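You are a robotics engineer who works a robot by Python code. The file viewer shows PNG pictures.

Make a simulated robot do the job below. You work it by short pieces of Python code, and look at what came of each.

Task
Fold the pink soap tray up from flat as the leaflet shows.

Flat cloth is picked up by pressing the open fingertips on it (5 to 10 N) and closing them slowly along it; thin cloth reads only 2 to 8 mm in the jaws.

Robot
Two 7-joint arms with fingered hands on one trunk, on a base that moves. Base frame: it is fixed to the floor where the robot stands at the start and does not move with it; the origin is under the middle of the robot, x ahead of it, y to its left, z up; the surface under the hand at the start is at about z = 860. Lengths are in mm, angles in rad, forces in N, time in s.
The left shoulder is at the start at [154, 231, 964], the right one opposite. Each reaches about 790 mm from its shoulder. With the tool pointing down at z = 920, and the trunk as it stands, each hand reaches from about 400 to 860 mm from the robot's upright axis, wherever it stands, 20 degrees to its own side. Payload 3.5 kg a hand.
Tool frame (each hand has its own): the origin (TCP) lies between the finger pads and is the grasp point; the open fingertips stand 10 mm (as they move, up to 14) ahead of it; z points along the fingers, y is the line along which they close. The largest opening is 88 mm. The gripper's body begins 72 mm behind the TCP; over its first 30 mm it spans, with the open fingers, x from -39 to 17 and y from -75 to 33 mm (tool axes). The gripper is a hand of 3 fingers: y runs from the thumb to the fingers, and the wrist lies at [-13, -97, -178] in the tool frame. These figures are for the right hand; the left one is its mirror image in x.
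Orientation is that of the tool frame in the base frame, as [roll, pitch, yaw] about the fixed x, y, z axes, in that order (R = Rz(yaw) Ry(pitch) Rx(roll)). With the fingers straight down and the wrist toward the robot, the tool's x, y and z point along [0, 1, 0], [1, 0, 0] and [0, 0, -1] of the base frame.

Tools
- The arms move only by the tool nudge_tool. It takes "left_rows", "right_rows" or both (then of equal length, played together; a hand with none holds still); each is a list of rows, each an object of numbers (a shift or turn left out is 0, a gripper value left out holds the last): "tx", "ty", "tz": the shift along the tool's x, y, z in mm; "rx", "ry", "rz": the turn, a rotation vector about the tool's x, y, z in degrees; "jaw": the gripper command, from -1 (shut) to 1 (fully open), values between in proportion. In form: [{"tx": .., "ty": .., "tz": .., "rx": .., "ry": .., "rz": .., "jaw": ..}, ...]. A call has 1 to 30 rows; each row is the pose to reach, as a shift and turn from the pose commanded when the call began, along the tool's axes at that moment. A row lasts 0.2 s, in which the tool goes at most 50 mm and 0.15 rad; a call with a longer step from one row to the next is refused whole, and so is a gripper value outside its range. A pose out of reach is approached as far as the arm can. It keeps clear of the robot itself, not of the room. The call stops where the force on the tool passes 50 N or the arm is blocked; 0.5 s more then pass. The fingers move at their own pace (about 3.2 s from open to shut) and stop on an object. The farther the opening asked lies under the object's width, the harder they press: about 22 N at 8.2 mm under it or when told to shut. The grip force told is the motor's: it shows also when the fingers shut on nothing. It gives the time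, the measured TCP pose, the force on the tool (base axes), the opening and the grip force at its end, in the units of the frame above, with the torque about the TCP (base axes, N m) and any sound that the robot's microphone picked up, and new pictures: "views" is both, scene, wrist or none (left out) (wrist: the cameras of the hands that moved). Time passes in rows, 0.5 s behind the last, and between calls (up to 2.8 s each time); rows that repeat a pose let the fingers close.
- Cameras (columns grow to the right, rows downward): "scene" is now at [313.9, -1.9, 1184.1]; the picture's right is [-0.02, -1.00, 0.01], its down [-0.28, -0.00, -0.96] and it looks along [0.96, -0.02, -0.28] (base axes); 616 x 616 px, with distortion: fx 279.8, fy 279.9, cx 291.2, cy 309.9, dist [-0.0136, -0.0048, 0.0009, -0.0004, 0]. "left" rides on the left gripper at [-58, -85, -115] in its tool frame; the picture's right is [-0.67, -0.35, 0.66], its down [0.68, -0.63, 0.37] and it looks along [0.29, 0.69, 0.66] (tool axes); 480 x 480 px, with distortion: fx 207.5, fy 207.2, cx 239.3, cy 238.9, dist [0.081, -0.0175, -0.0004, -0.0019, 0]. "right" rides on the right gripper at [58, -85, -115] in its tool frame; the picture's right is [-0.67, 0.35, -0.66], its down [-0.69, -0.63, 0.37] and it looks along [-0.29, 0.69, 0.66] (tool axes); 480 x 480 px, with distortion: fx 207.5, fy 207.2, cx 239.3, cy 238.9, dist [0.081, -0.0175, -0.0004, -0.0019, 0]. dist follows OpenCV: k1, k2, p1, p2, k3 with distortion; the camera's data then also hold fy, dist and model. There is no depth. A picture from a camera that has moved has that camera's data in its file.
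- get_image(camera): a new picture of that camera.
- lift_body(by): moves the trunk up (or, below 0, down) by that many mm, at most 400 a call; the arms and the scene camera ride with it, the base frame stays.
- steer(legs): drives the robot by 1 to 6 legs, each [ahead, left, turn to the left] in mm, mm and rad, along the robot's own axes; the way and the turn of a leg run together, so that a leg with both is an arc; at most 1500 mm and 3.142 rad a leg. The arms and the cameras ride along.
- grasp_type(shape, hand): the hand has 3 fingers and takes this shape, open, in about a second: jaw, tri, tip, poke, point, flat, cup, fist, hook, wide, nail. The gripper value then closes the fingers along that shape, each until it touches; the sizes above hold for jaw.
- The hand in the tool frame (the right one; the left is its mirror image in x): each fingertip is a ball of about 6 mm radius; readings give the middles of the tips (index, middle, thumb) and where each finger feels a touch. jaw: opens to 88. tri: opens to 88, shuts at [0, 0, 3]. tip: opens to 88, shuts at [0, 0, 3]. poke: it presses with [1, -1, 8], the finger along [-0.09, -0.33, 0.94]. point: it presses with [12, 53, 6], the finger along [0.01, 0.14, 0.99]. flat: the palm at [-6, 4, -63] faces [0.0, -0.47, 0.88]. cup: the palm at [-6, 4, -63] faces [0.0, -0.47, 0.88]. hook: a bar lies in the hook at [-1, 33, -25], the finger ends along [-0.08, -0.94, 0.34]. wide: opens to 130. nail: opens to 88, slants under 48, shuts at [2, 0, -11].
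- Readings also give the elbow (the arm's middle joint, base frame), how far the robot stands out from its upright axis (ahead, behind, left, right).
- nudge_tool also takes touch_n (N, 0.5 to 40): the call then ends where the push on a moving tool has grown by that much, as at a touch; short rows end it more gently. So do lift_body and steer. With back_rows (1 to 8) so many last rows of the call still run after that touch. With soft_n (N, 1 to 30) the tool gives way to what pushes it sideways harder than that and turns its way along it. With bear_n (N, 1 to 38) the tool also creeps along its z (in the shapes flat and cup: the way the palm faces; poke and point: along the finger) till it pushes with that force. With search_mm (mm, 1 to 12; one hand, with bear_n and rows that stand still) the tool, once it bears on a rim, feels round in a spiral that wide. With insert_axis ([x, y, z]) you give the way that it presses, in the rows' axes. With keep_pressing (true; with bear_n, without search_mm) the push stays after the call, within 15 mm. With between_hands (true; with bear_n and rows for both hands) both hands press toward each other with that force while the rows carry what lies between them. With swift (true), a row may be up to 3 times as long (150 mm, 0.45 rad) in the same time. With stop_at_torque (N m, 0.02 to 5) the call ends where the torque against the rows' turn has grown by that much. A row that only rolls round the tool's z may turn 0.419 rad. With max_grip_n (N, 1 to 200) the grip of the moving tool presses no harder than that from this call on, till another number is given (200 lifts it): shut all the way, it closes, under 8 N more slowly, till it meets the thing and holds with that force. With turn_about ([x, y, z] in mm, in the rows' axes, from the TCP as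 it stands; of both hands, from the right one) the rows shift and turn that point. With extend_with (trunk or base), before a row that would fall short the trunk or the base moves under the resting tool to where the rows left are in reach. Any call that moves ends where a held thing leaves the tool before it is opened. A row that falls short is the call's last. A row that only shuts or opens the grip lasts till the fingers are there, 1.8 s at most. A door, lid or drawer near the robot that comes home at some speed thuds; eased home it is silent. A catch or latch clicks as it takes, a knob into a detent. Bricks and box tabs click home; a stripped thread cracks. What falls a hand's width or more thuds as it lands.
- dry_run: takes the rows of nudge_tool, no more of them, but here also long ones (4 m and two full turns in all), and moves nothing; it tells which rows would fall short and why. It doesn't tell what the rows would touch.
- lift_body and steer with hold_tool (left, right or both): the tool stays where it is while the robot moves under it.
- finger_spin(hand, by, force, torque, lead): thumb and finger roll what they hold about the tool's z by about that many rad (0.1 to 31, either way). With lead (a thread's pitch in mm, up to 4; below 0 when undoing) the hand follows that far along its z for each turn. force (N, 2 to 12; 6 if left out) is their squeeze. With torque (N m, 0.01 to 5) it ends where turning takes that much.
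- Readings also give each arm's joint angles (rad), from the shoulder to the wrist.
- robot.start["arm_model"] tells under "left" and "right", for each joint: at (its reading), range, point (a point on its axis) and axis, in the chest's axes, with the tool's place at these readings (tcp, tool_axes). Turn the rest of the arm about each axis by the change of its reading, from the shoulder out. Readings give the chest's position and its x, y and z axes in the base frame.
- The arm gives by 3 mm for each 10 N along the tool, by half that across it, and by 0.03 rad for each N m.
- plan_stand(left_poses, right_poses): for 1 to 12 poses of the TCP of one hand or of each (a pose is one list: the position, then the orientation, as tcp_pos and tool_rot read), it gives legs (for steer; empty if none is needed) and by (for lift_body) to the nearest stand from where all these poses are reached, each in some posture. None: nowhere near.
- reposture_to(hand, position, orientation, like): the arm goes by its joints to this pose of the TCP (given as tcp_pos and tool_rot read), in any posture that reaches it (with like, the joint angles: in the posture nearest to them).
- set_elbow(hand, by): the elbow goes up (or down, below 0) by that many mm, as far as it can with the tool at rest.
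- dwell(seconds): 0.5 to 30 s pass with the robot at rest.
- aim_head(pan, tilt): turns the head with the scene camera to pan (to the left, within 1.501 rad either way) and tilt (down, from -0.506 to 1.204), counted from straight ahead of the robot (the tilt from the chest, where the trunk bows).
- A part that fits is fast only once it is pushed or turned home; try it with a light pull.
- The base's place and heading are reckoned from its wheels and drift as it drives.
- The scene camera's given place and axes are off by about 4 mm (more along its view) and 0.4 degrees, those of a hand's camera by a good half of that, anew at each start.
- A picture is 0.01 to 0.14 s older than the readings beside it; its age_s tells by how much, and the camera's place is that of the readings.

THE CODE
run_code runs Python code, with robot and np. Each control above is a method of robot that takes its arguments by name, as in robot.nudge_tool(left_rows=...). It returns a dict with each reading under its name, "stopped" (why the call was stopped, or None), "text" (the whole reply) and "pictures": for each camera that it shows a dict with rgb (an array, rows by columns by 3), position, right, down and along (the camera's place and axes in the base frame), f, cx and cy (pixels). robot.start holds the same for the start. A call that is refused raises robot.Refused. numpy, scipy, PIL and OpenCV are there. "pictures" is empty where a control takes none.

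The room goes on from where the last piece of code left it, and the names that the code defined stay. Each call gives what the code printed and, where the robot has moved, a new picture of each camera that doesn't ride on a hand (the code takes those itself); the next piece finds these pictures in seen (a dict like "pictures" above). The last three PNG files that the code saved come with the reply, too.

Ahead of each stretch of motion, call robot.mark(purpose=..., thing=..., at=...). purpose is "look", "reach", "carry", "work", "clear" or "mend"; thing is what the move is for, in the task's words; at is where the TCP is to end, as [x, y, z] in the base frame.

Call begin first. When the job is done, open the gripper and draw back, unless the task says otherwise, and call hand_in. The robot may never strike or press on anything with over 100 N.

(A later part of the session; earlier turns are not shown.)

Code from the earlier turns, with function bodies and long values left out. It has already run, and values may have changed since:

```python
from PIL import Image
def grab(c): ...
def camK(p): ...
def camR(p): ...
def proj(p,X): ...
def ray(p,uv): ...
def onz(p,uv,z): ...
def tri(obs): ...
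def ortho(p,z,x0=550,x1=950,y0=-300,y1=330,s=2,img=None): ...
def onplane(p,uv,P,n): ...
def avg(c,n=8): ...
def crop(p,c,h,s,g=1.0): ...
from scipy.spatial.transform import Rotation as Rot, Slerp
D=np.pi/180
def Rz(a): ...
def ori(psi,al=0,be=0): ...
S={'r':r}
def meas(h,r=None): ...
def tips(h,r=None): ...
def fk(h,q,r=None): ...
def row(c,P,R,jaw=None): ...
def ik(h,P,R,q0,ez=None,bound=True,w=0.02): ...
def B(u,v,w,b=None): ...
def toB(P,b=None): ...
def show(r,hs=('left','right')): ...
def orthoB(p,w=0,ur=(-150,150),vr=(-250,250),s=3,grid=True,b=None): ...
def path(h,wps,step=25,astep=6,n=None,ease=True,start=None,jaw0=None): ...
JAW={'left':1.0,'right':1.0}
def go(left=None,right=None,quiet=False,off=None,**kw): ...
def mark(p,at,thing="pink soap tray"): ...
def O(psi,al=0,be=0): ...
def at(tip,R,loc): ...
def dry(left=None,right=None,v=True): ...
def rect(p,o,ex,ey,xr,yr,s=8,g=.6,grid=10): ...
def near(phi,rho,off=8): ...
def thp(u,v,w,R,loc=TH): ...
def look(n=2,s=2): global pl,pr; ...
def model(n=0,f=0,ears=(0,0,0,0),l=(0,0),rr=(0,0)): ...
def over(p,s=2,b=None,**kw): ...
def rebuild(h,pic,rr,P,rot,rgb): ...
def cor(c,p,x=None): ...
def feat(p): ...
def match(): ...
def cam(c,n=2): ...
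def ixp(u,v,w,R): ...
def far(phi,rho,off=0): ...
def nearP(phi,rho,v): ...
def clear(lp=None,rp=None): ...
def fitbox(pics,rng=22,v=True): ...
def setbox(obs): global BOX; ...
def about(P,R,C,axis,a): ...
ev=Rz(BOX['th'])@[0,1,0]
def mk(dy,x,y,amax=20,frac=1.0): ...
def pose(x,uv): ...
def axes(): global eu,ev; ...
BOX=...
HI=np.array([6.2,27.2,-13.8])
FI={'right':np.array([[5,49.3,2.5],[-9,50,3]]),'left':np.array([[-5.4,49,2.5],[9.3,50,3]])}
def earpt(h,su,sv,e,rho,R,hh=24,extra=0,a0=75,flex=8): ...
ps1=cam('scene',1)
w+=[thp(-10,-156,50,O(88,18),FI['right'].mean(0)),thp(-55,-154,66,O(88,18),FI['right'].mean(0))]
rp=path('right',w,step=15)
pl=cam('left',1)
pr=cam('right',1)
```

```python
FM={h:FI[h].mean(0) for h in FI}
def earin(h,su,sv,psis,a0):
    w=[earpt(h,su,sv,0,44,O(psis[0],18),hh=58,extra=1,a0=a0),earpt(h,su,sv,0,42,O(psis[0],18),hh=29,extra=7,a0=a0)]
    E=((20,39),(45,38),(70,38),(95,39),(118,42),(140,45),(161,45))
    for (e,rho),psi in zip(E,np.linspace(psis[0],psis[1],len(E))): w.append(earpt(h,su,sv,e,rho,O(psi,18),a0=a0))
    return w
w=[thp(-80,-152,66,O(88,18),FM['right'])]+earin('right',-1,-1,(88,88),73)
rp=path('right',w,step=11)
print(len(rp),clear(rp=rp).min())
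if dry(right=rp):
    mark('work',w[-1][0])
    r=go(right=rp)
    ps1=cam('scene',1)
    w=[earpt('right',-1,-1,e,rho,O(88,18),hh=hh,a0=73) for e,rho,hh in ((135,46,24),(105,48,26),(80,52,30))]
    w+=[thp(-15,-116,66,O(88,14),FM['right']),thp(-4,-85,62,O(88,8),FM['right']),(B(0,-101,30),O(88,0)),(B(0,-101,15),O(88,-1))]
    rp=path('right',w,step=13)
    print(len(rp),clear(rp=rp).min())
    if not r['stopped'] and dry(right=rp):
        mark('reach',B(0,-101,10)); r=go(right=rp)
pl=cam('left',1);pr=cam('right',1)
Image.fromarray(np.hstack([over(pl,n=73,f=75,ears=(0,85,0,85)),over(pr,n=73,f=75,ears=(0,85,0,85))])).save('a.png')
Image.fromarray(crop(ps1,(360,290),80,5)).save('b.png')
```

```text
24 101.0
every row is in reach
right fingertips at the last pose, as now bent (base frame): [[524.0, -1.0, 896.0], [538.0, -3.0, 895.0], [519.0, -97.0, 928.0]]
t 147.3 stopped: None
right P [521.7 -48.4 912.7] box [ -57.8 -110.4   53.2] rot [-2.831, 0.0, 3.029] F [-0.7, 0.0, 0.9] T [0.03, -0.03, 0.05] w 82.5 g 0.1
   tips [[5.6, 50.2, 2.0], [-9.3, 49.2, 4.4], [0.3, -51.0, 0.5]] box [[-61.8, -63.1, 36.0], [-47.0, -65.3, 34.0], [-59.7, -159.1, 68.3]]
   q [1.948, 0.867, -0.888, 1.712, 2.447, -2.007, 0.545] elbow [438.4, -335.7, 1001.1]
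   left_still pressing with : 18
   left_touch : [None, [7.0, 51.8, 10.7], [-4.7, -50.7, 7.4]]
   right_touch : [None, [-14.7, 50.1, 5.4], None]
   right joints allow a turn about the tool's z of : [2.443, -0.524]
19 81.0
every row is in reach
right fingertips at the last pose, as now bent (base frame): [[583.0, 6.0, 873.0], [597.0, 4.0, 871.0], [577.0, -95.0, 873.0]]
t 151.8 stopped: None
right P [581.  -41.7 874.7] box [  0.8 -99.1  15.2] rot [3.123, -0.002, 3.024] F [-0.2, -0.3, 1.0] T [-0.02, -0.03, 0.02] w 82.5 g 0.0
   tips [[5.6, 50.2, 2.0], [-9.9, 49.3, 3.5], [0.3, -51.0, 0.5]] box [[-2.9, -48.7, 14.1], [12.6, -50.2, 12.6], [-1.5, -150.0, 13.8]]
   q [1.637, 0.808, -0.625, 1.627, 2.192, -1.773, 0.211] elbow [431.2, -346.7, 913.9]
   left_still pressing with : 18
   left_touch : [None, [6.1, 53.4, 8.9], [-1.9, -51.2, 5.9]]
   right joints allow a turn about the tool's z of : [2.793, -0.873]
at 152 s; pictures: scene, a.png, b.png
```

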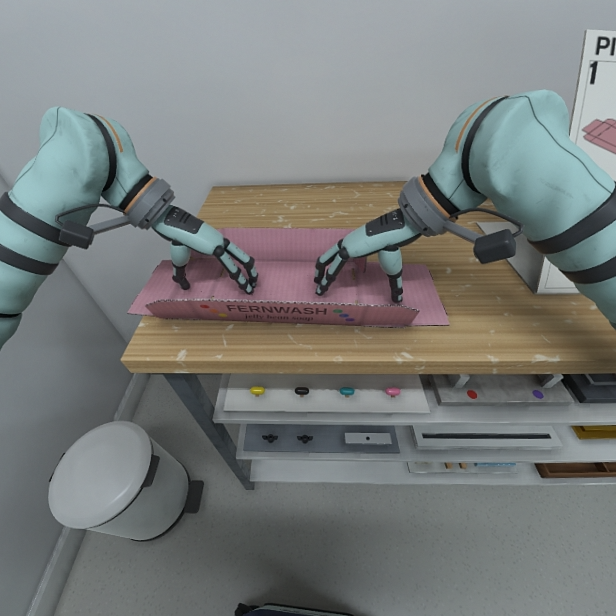

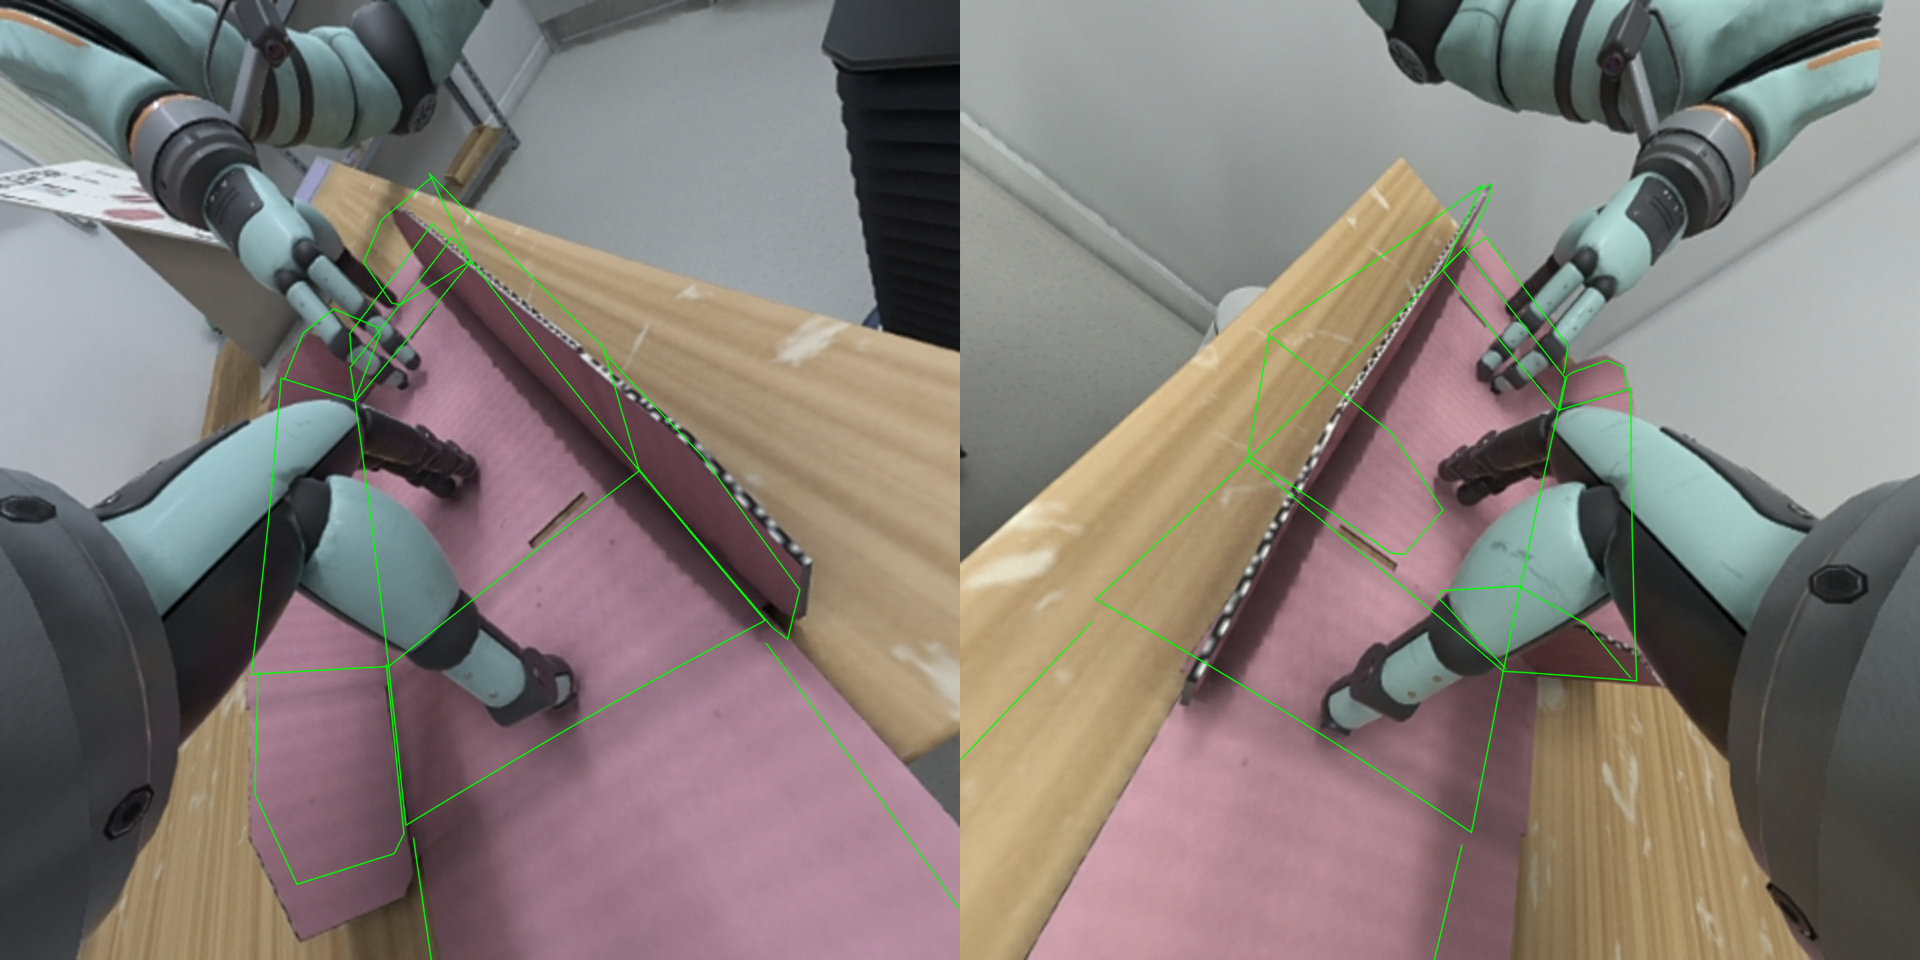

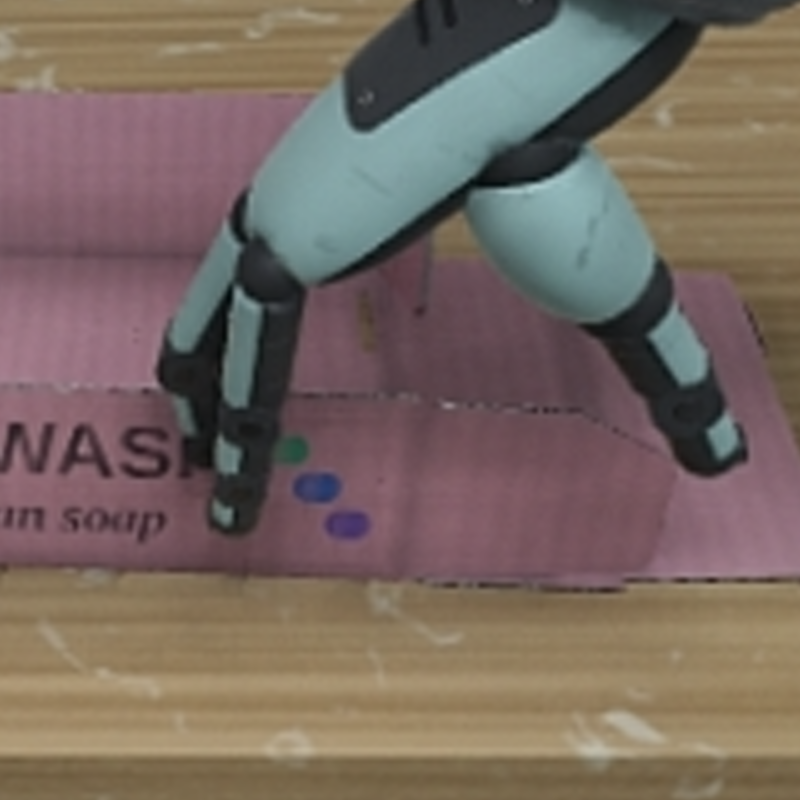

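```python
pl=cam('left',6);pr=cam('right',6);ps=cam('scene',6)
BOX={'c':B(12,3,0),'th':BOX['th']+5}
obs=fitbox([pl,pr,ps],rng=12); setbox(obs); axes()
Image.fromarray(np.hstack([over(pl,n=76,f=75,ears=(0,0,0,85)),over(pr,n=76,f=75,ears=(0,0,0,85))])).save('a.png')
Image.fromarray(np.hstack([crop(pr,(130,320),60,6,.7),crop(ps,(410,310),45,8,.7),crop(pl,(385,300),40,9,.7)])).save('b.png')
Image.fromarray(orthoB(pr,1.5,(-110,110),(-240,0),s=4)).save('c.png')
print(toB(tips('left')),toB(tips('right')))
```

```text
[[ -35.   101.4  -36.7  102.2    1. ]
 [ -35.  -101.4  -35.4 -102.2    1. ]
 [  35.  -101.4   34.3 -100.6    0.9]
 [  35.   101.4   35.3  102.2    0.7]]
[-0.62  0.4   0.11] [ 0.9 -0.5 -0.   1.2  0.3 -0.3 -1.1 -0.3] {'c': array([599.62,  59.58, 859.5 ]), 'th': np.float64(0.5918755157564902)}
[[-14.66  49.34   9.36]
 [  0.25  48.47   8.3 ]
 [ -7.56 145.2    8.68]] [[ -18.81  -50.55   14.14]
 [  -3.55  -53.39   12.6 ]
 [ -26.46 -151.61   13.75]]
at 156 s; pictures: a.png, c.png
```

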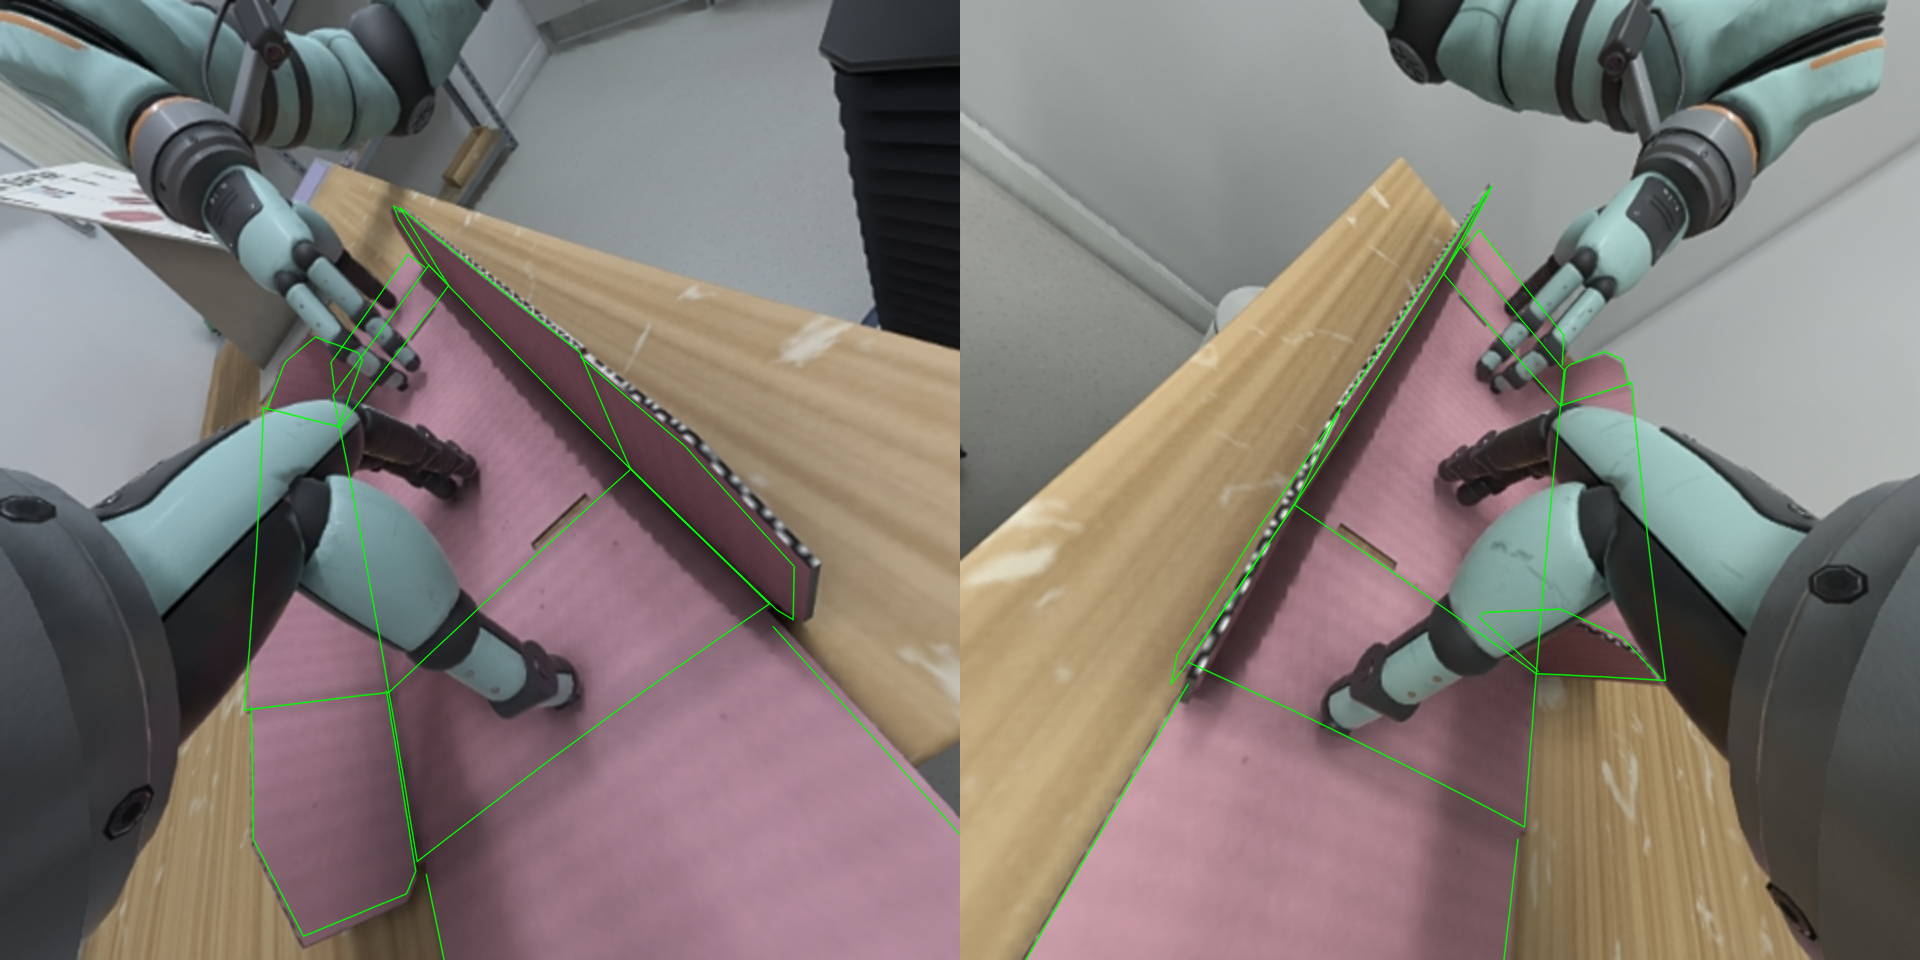

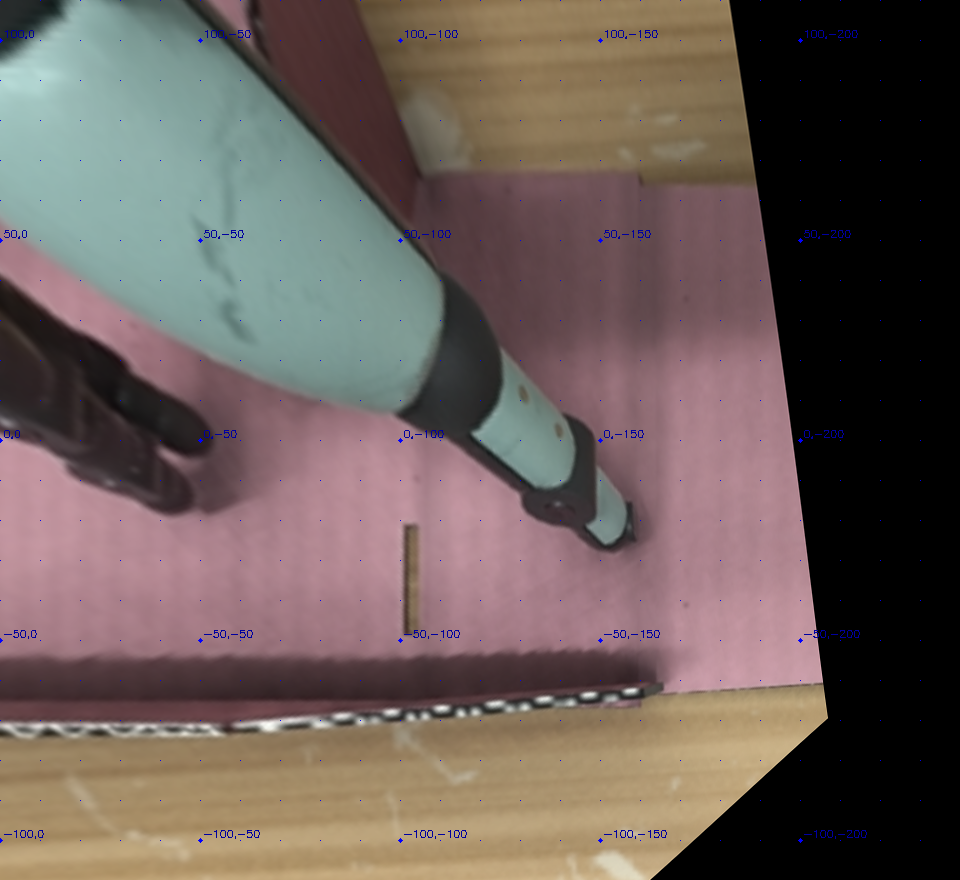

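```python
P,R=meas('right'); mark('work',P-[0,0,6])
r=go(right=[(P,R)]*6,bear_n=15,keep_pressing=True)
def OL(psi,al,lean): return Rot.from_rotvec(ev*lean*D).as_matrix()@O(psi,al)
def ear_w(h,su,sv,psi0,psi1,a0=75):
    E=((0,50,17,6,12,6),(15,48,17,6,12,0),(35,46,17,8,11,0),(55,43,18,10,9,0),(75,40,19,13,6,0),(98,40,20,16,3,0),(120,42,21,18,0,0),(141,45,22,18,0,0),(160,45,22,18,0,0))
    return [earpt(h,su,sv,e,rho,OL(psi0+(psi1-psi0)*e/160,al,su*ln),hh=hh,extra=ex,a0=a0,flex=5) for e,rho,hh,al,ln,ex in E]
W=ear_w('left',-1,1,-80,-85,76)
PL,RL=meas('left'); F=FM['left']
w=[(PL+[0,0,13],RL),thp(-15,110,26,OL(-86,3,-3),F),thp(-52,177,24,OL(-82,5,-8),F),thp(-86,178,19,OL(-80,6,-12),F)]+W[:1]
lp=path('left',w,step=20)
lp+=path('left',W[1:4],step=9,start=lp[-1][:2])
print(len(lp),clear(lp).min(),[toB(x[0]+x[1]@F).round() for x in W])
if dry(left=lp):
    mark('work',W[-1][0])
    r=go(left=lp)
pl=cam('left',1);pr=cam('right',1)
Image.fromarray(np.hstack([over(pl,n=78,f=75,ears=(55,3,0,85)),over(pr,n=78,f=75,ears=(55,3,0,85))])).save('a.png')
```

```text
t 157.9 stopped: None
right P [581.2 -43.1 869.4] box [ -19.5 -102.5    9.9] rot [3.109, 0.005, 3.021] F [1.4, -4.8, 15.2] T [0.39, -0.14, -0.03] w 79.9 g 0.0
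   tips [[5.6, 50.2, 2.0], [-8.1, 50.1, 3.1], [0.7, -49.6, 1.3]] box [[-18.5, -51.9, 9.5], [-4.9, -53.8, 8.5], [-26.6, -151.5, 7.0]]
   q [1.611, 0.808, -0.614, 1.637, 2.169, -1.752, 0.195] elbow [431.7, -350.8, 910.0]
   left_mean force : [1.56, 1.05, 17.2]
   left_still pressing with : 18
   left_touch : [None, [6.6, 52.4, 9.9], [-3.6, -52.1, 5.2]]
   right_mean force : [0.27, -1.96, 12.06]
   right_still pressing with : 15
   right_touch : [None, [-7.9, 53.5, 8.4], [-0.7, -52.8, 6.4]]
   right joints allow a turn about the tool's z of : [2.793, -0.873]
23 80.0 [array([-90., 154.,  13.]), array([-70., 154.,  18.]), array([-53., 149.,  21.]), array([-41., 137.,  24.]), array([-35., 122.,  28.]), array([-32., 106.,  31.]), array([-33.,  92.,  33.]), array([-37.,  77.,  34.]), array([-47.,  66.,  31.])]
every row is in reach
left fingertips at the last pose, as now bent (base frame): [[550.0, 196.0, 874.0], [565.0, 197.0, 875.0], [539.0, 290.0, 893.0]]
t 163.1 stopped: None
left P [547.1 244.1 887.8] box [-50.6 185.1  28.3] rot [-2.981, -0.153, 0.148] F [1.1, 2.5, 0.3] T [-0.03, -0.03, 0.01] w 86.0 g 0.1
   tips [[-5.2, 46.0, 2.8], [9.8, 51.2, 3.2], [-0.3, -51.2, 0.9]] box [[-48.0, 140.0, 17.5], [-32.4, 137.1, 18.6], [-59.0, 235.1, 35.5]]
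   q [1.356, 1.306, -0.356, 1.874, 2.417, -1.953, 0.082] elbow [332.7, 474.2, 939.6]
   left_touch : [[-2.8, 52.6, -0.6], [7.9, 47.6, 3.3], None]
   right_still pressing with : 15
   right_touch : [None, [-7.0, 50.8, 10.1], [3.3, -51.2, 7.2]]
   left joints allow a turn about the tool's z of : [0.524, -2.094]
at 163 s; pictures: scene, a.png
```

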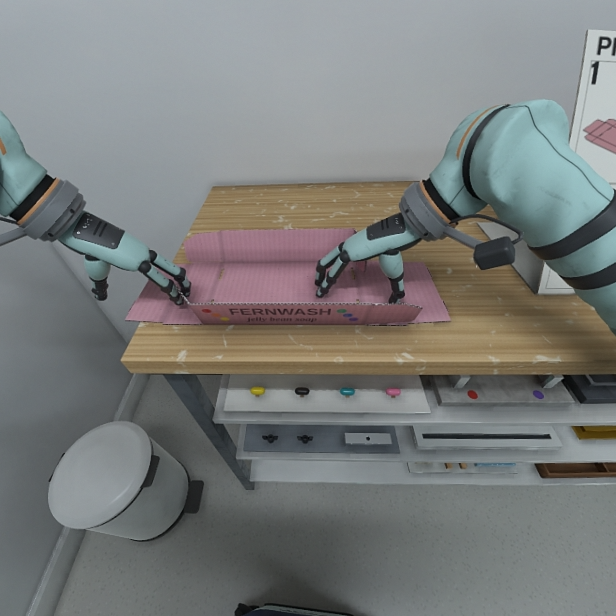

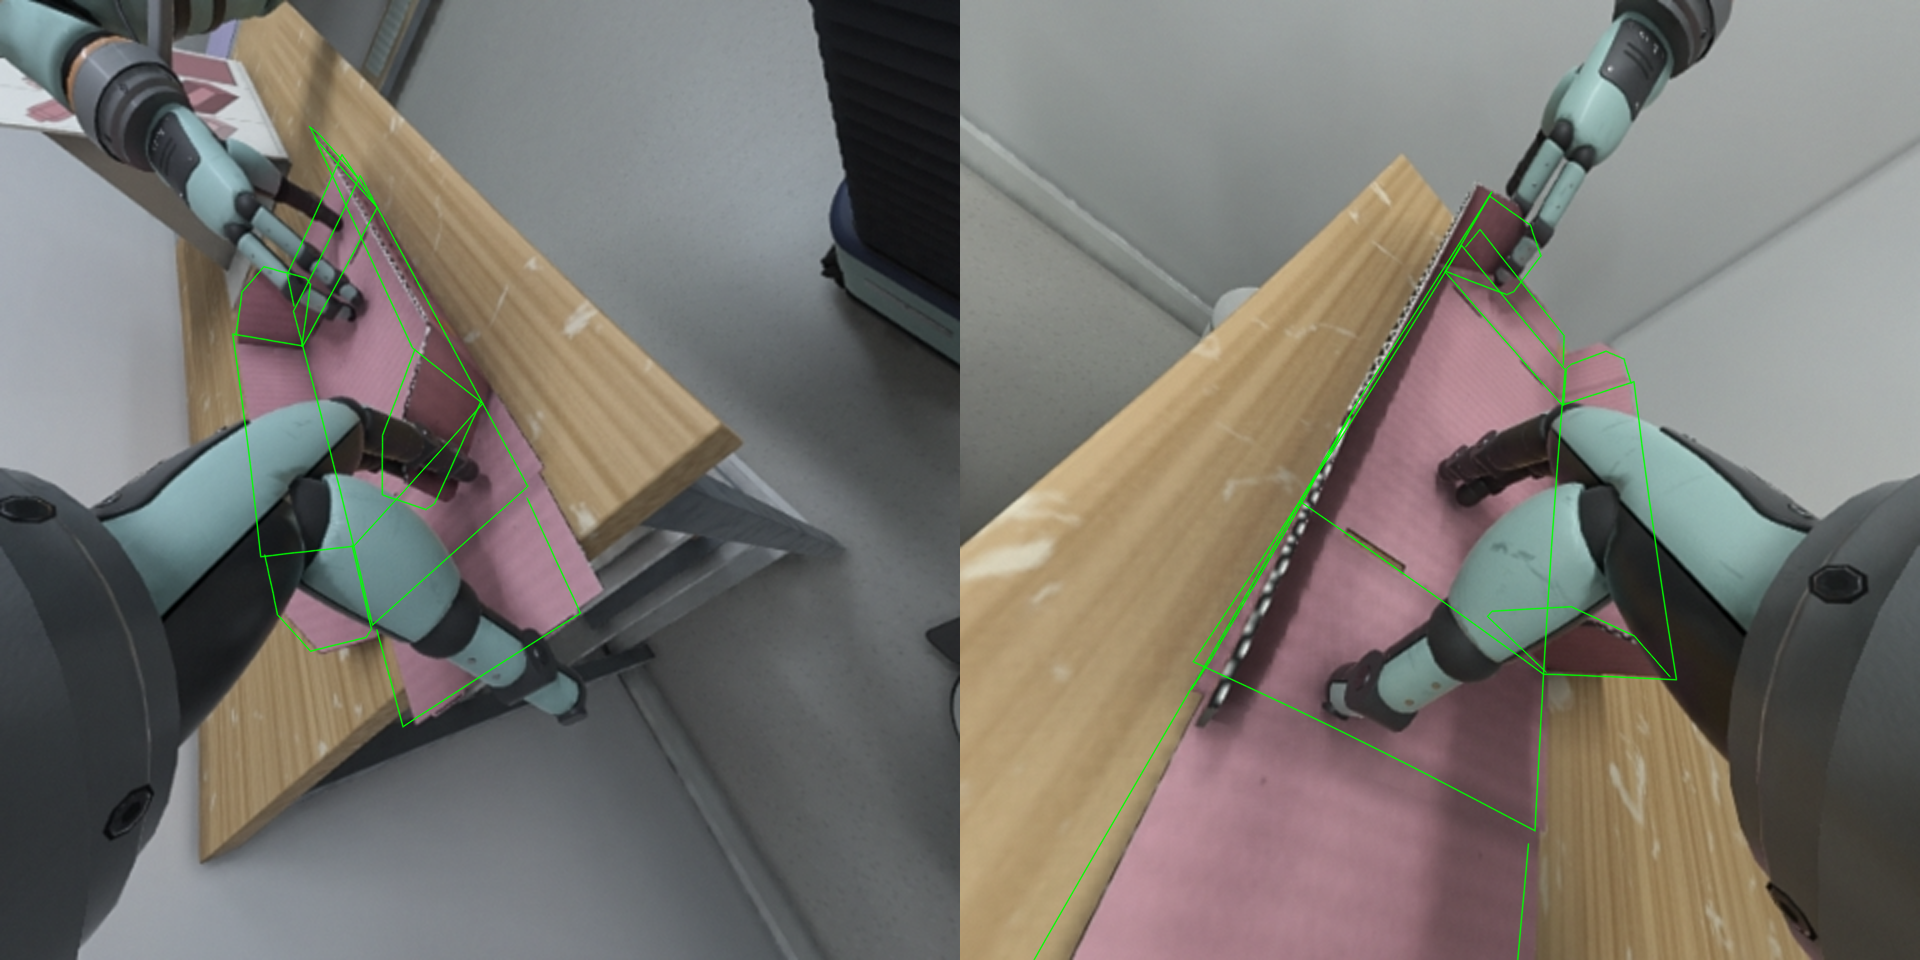

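```python
pl=cam('left',3);pr=cam('right',3);ps=cam('scene',3)
obs=fitbox([pl,pr,ps],rng=12); setbox(obs); axes()
t=toB(tips('left')); print(t); c=t[:2].mean(0)
Rl=OL(-80,8,-10)
w=[thp(c[0]-3,c[1]+14,19,Rl,F),thp(c[0]-12,176,19,Rl,F),thp(-72,178,18,OL(-80,7,-11),F)]
mark('mend',w[-1][0])
r=go(left=path('left',w,step=12))
pl=cam('left',2);pr=cam('right',2);ps=cam('scene',2)
obs=fitbox([pl,pr,ps],rng=8); setbox(obs); axes()
Image.fromarray(np.hstack([over(pl,n=78,f=75,ears=(10,3,0,85)),over(pr,n=78,f=75,ears=(10,3,0,85))])).save('a.png')
```

```text
[[ -35.  -101.4  -32.  -103.6    1. ]
 [  35.  -101.4   36.6  -99.2    0.9]
 [  35.   101.4   27.6  103.2    0.9]]
[-2.56 -0.02  2.8 ] [-0.5  0.6  0.7 -0.3 -0.2 -0.2] {'c': array([597.05,  59.54, 859.5 ]), 'th': np.float64(3.395251654217218)}
[[-38.53 142.1   17.51]
 [-23.13 138.38  18.58]
 [-44.83 237.56  35.47]]
t 169.2 stopped: None
left P [499.  278.8 882.5] box [-84.9 224.7  23. ] rot [-3.05, -0.184, 0.239] F [-0.7, 0.2, -0.4] T [0.01, 0.01, -0.01] w 85.1 g 0.1
   tips [[-4.4, 48.3, 2.0], [8.9, 49.9, 4.5], [-0.3, -51.2, 0.9]] box [[-79.4, 177.0, 15.9], [-65.8, 178.1, 15.7], [-95.0, 274.8, 26.7]]
   q [0.948, 1.485, 0.003, 2.049, 2.426, -1.773, 0.003] elbow [264.3, 516.9, 932.1]
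   right_still pressing with : 15
   right_touch : [None, [-7.6, 52.0, 8.8], [4.0, -50.6, 6.2]]
   left joints allow a turn about the tool's z of : [0.698, -1.92]
[[ -35.  -101.4  -34.7 -101.9    1. ]
 [  35.  -101.4   35.  -100.9    0.9]
 [  35.   101.4   34.6  101.6    0.9]]
[-0.15 -0.    0.2 ] [-0.1  0.4  0.2 -0.4 -0.1 -0. ] {'c': array([596.9 ,  59.53, 859.5 ]), 'th': np.float64(3.5940932015164906)}
at 170 s; pictures: scene, a.png
```

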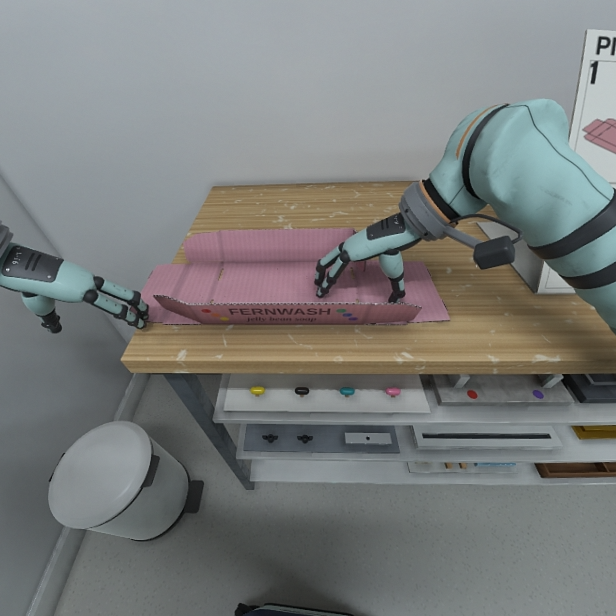

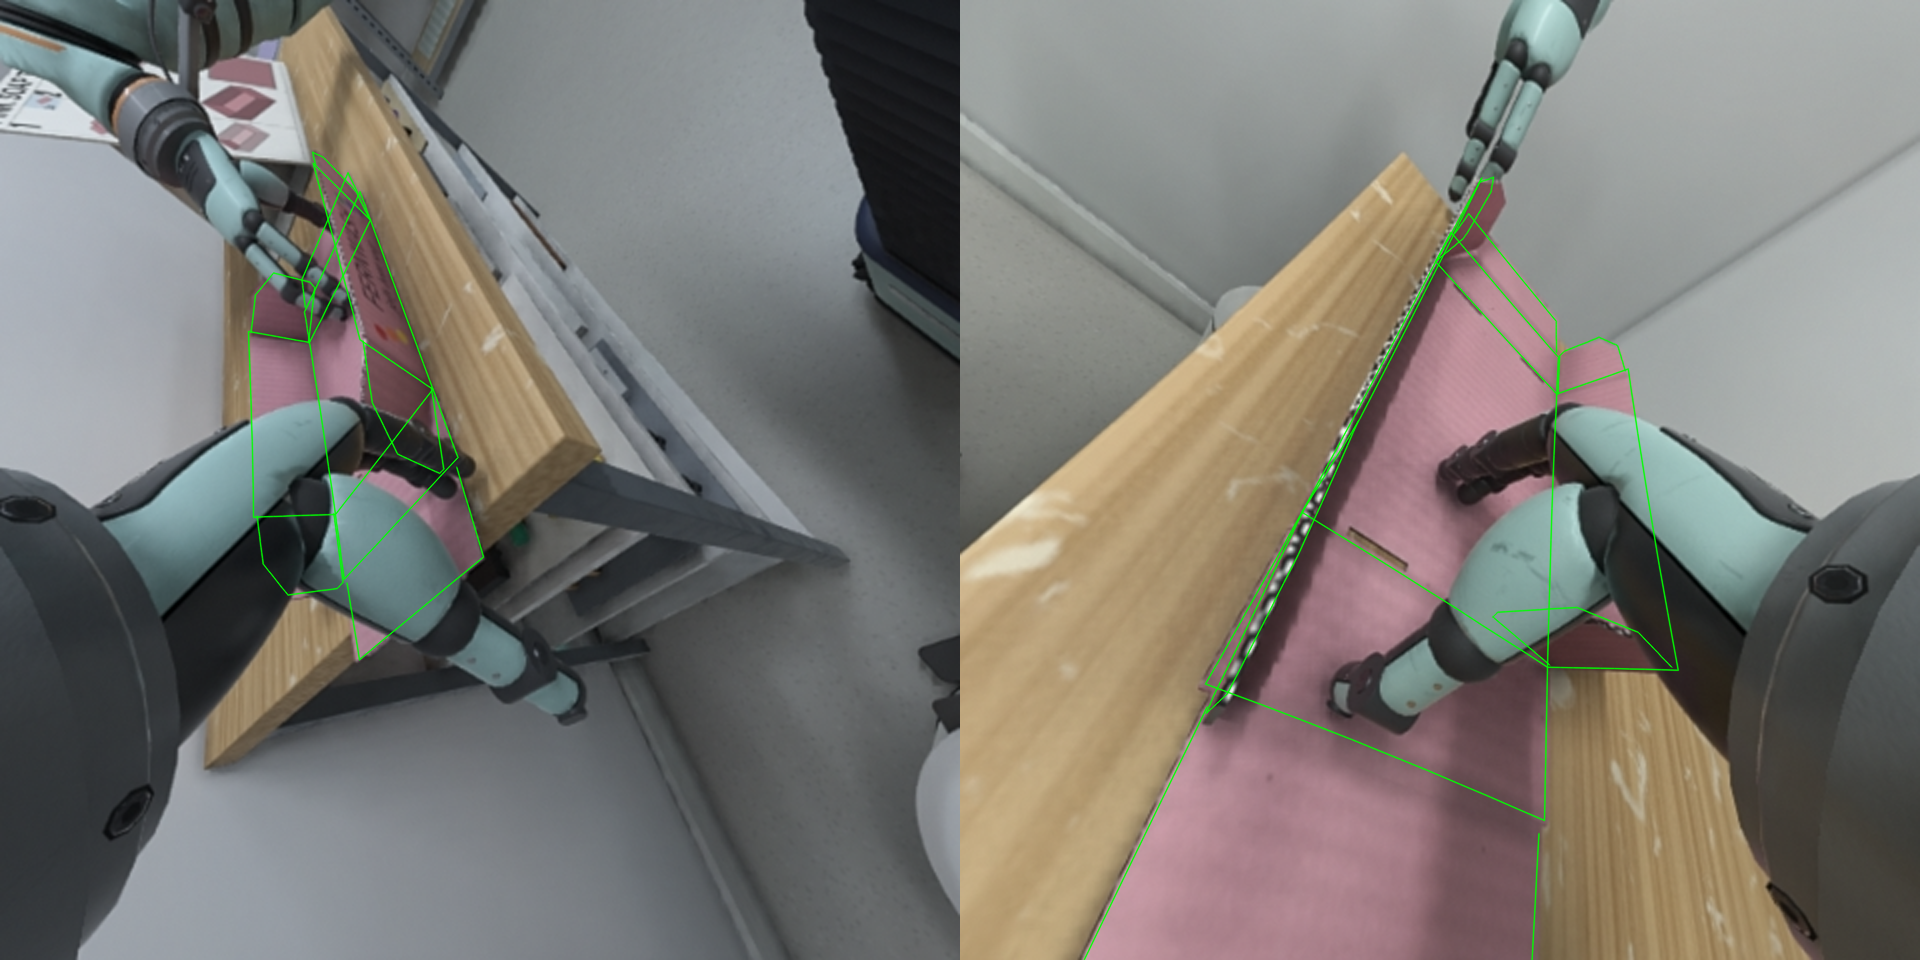

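```python
def ear_w(h,su,sv,psi0,psi1,a0=75):
    E=((0,48,18,6,12,9),(15,46,18,6,12,0),(35,43,18,8,11,0),(55,41,18,10,9,0),(75,39,19,13,6,0),(98,39,20,16,3,0),(120,42,21,18,0,0),(141,45,22,18,0,0),(160,45,22,18,0,0))
    return [earpt(h,su,sv,e,rho,OL(psi0+(psi1-psi0)*e/160,al,su*ln),hh=hh,extra=ex,a0=a0,flex=5) for e,rho,hh,al,ln,ex in E]
W=ear_w('left',-1,1,-80,-85,79)
lp=path('left',W[1:6],step=10)
mark('work',W[-1][0])
if dry(left=lp): r=go(left=lp)
pl=cam('left',1);pr=cam('right',1)
Image.fromarray(np.hstack([over(pl,n=79,f=75,ears=(98,3,0,85)),over(pr,n=79,f=75,ears=(98,3,0,85))])).save('a.png')
```

```text
every row is in reach
left fingertips at the last pose, as now bent (base frame): [[552.0, 164.0, 888.0], [566.0, 166.0, 887.0], [538.0, 259.0, 916.0]]
t 173.0 stopped: None
left P [549.2 211.4 903.3] box [-38.1 154.6  43.8] rot [-2.87, -0.057, 0.183] F [0.1, 1.2, -0.3] T [-0.05, 0.02, 0.01] w 85.1 g 0.1
   tips [[-4.4, 48.3, 2.0], [8.6, 50.1, 3.1], [-0.3, -51.2, 0.9]] box [[-36.1, 108.5, 28.7], [-22.9, 108.6, 27.9], [-45.1, 203.6, 56.6]]
   q [1.632, 1.237, -0.614, 1.787, 2.506, -2.079, 0.298] elbow [370.4, 444.3, 967.1]
   right_still pressing with : 15
   right_touch : [None, [-8.2, 52.2, 9.4], [3.7, -50.8, 7.2]]
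   left joints allow a turn about the tool's z of : [0.524, -2.793]
at 173 s; pictures: scene, a.png
```

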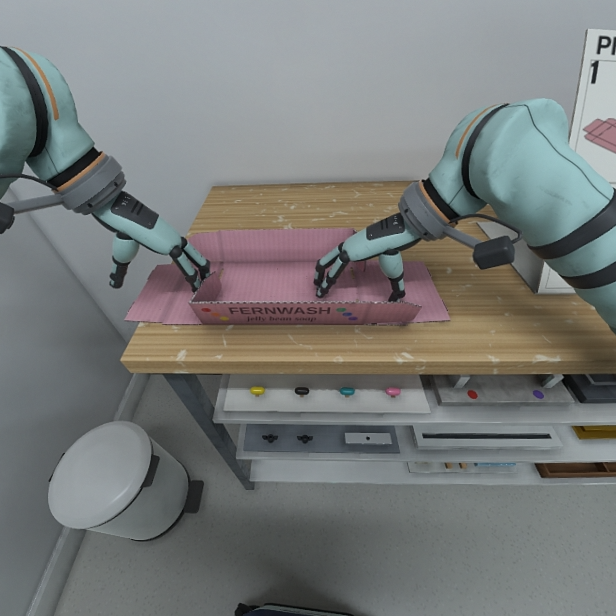

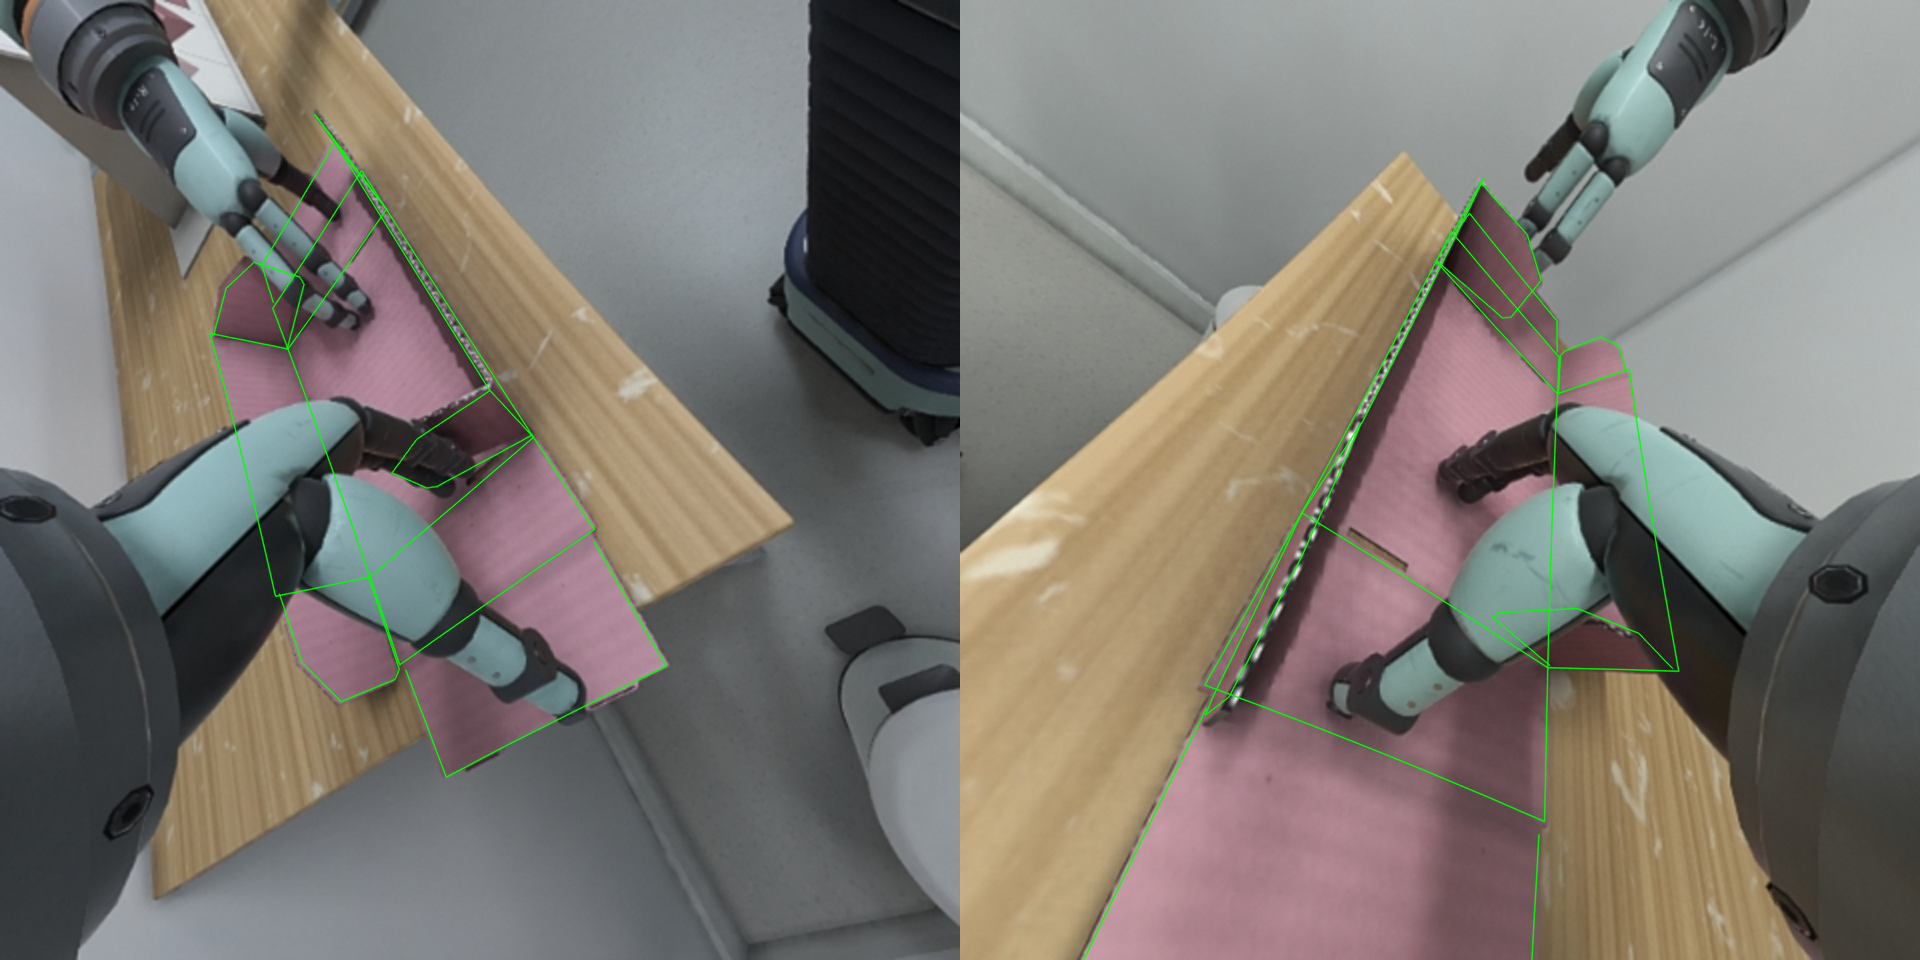

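```python
lp=path('left',W[6:],step=9)
r=go(left=lp,quiet=True); print(r['stopped'],r['left_force'])
ps1=cam('scene',1)
W2=ear_w('left',1,1,-70,-85,75)
w=[earpt('left',-1,1,e,rho,O(-85,18),a0=79) for e,rho in ((135,46),(105,47),(75,50),(55,58))]
w+=[thp(20,168,26,OL(-78,12,5),F),thp(66,181,20,OL(-72,7,10),F),thp(94,176,17,OL(-70,6,12),F),W2[0]]
lp=path('left',w,step=18)
mark('reach',W2[0][0])
if not r['stopped'] and dry(left=lp+W2[1:]): r=go(left=lp)
pl=cam('left',1);pr=cam('right',1)
Image.fromarray(np.hstack([over(pl,n=77,f=75,ears=(87,3,0,85)),over(pr,n=77,f=75,ears=(87,3,0,85))])).save('a.png')
Image.fromarray(crop(ps1,(200,290),80,5)).save('b.png')
```

```text
None [0.3, 1.1, 0.1]
every row is in reach
left fingertips at the last pose, as now bent (base frame): [[633.0, 127.0, 892.0], [647.0, 128.0, 891.0], [624.0, 221.0, 924.0]]
t 181.0 stopped: None
left P [661.2 261.4 884.6] box [ 76.8 197.4  25.1] rot [-2.964, 0.193, 0.413] F [0.6, -0.3, 0.7] T [-0.01, 0.0, -0.02] w 86.6 g 0.1
   tips [[-4.7, 50.4, 2.0], [9.3, 50.1, 2.9], [-0.3, -51.2, 0.9]] box [[87.4, 148.9, 15.3], [100.0, 154.0, 11.8], [60.7, 245.4, 33.2]]
   q [1.756, 1.016, -0.709, 0.979, 2.538, -2.206, 0.105] elbow [412.3, 389.9, 965.8]
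   right_still pressing with : 15
   right_touch : [None, [-8.4, 52.0, 9.1], [3.9, -51.0, 7.4]]
   left joints allow a turn about the tool's z of : [0.349, -2.793]
at 181 s; pictures: scene, a.png, b.png
```

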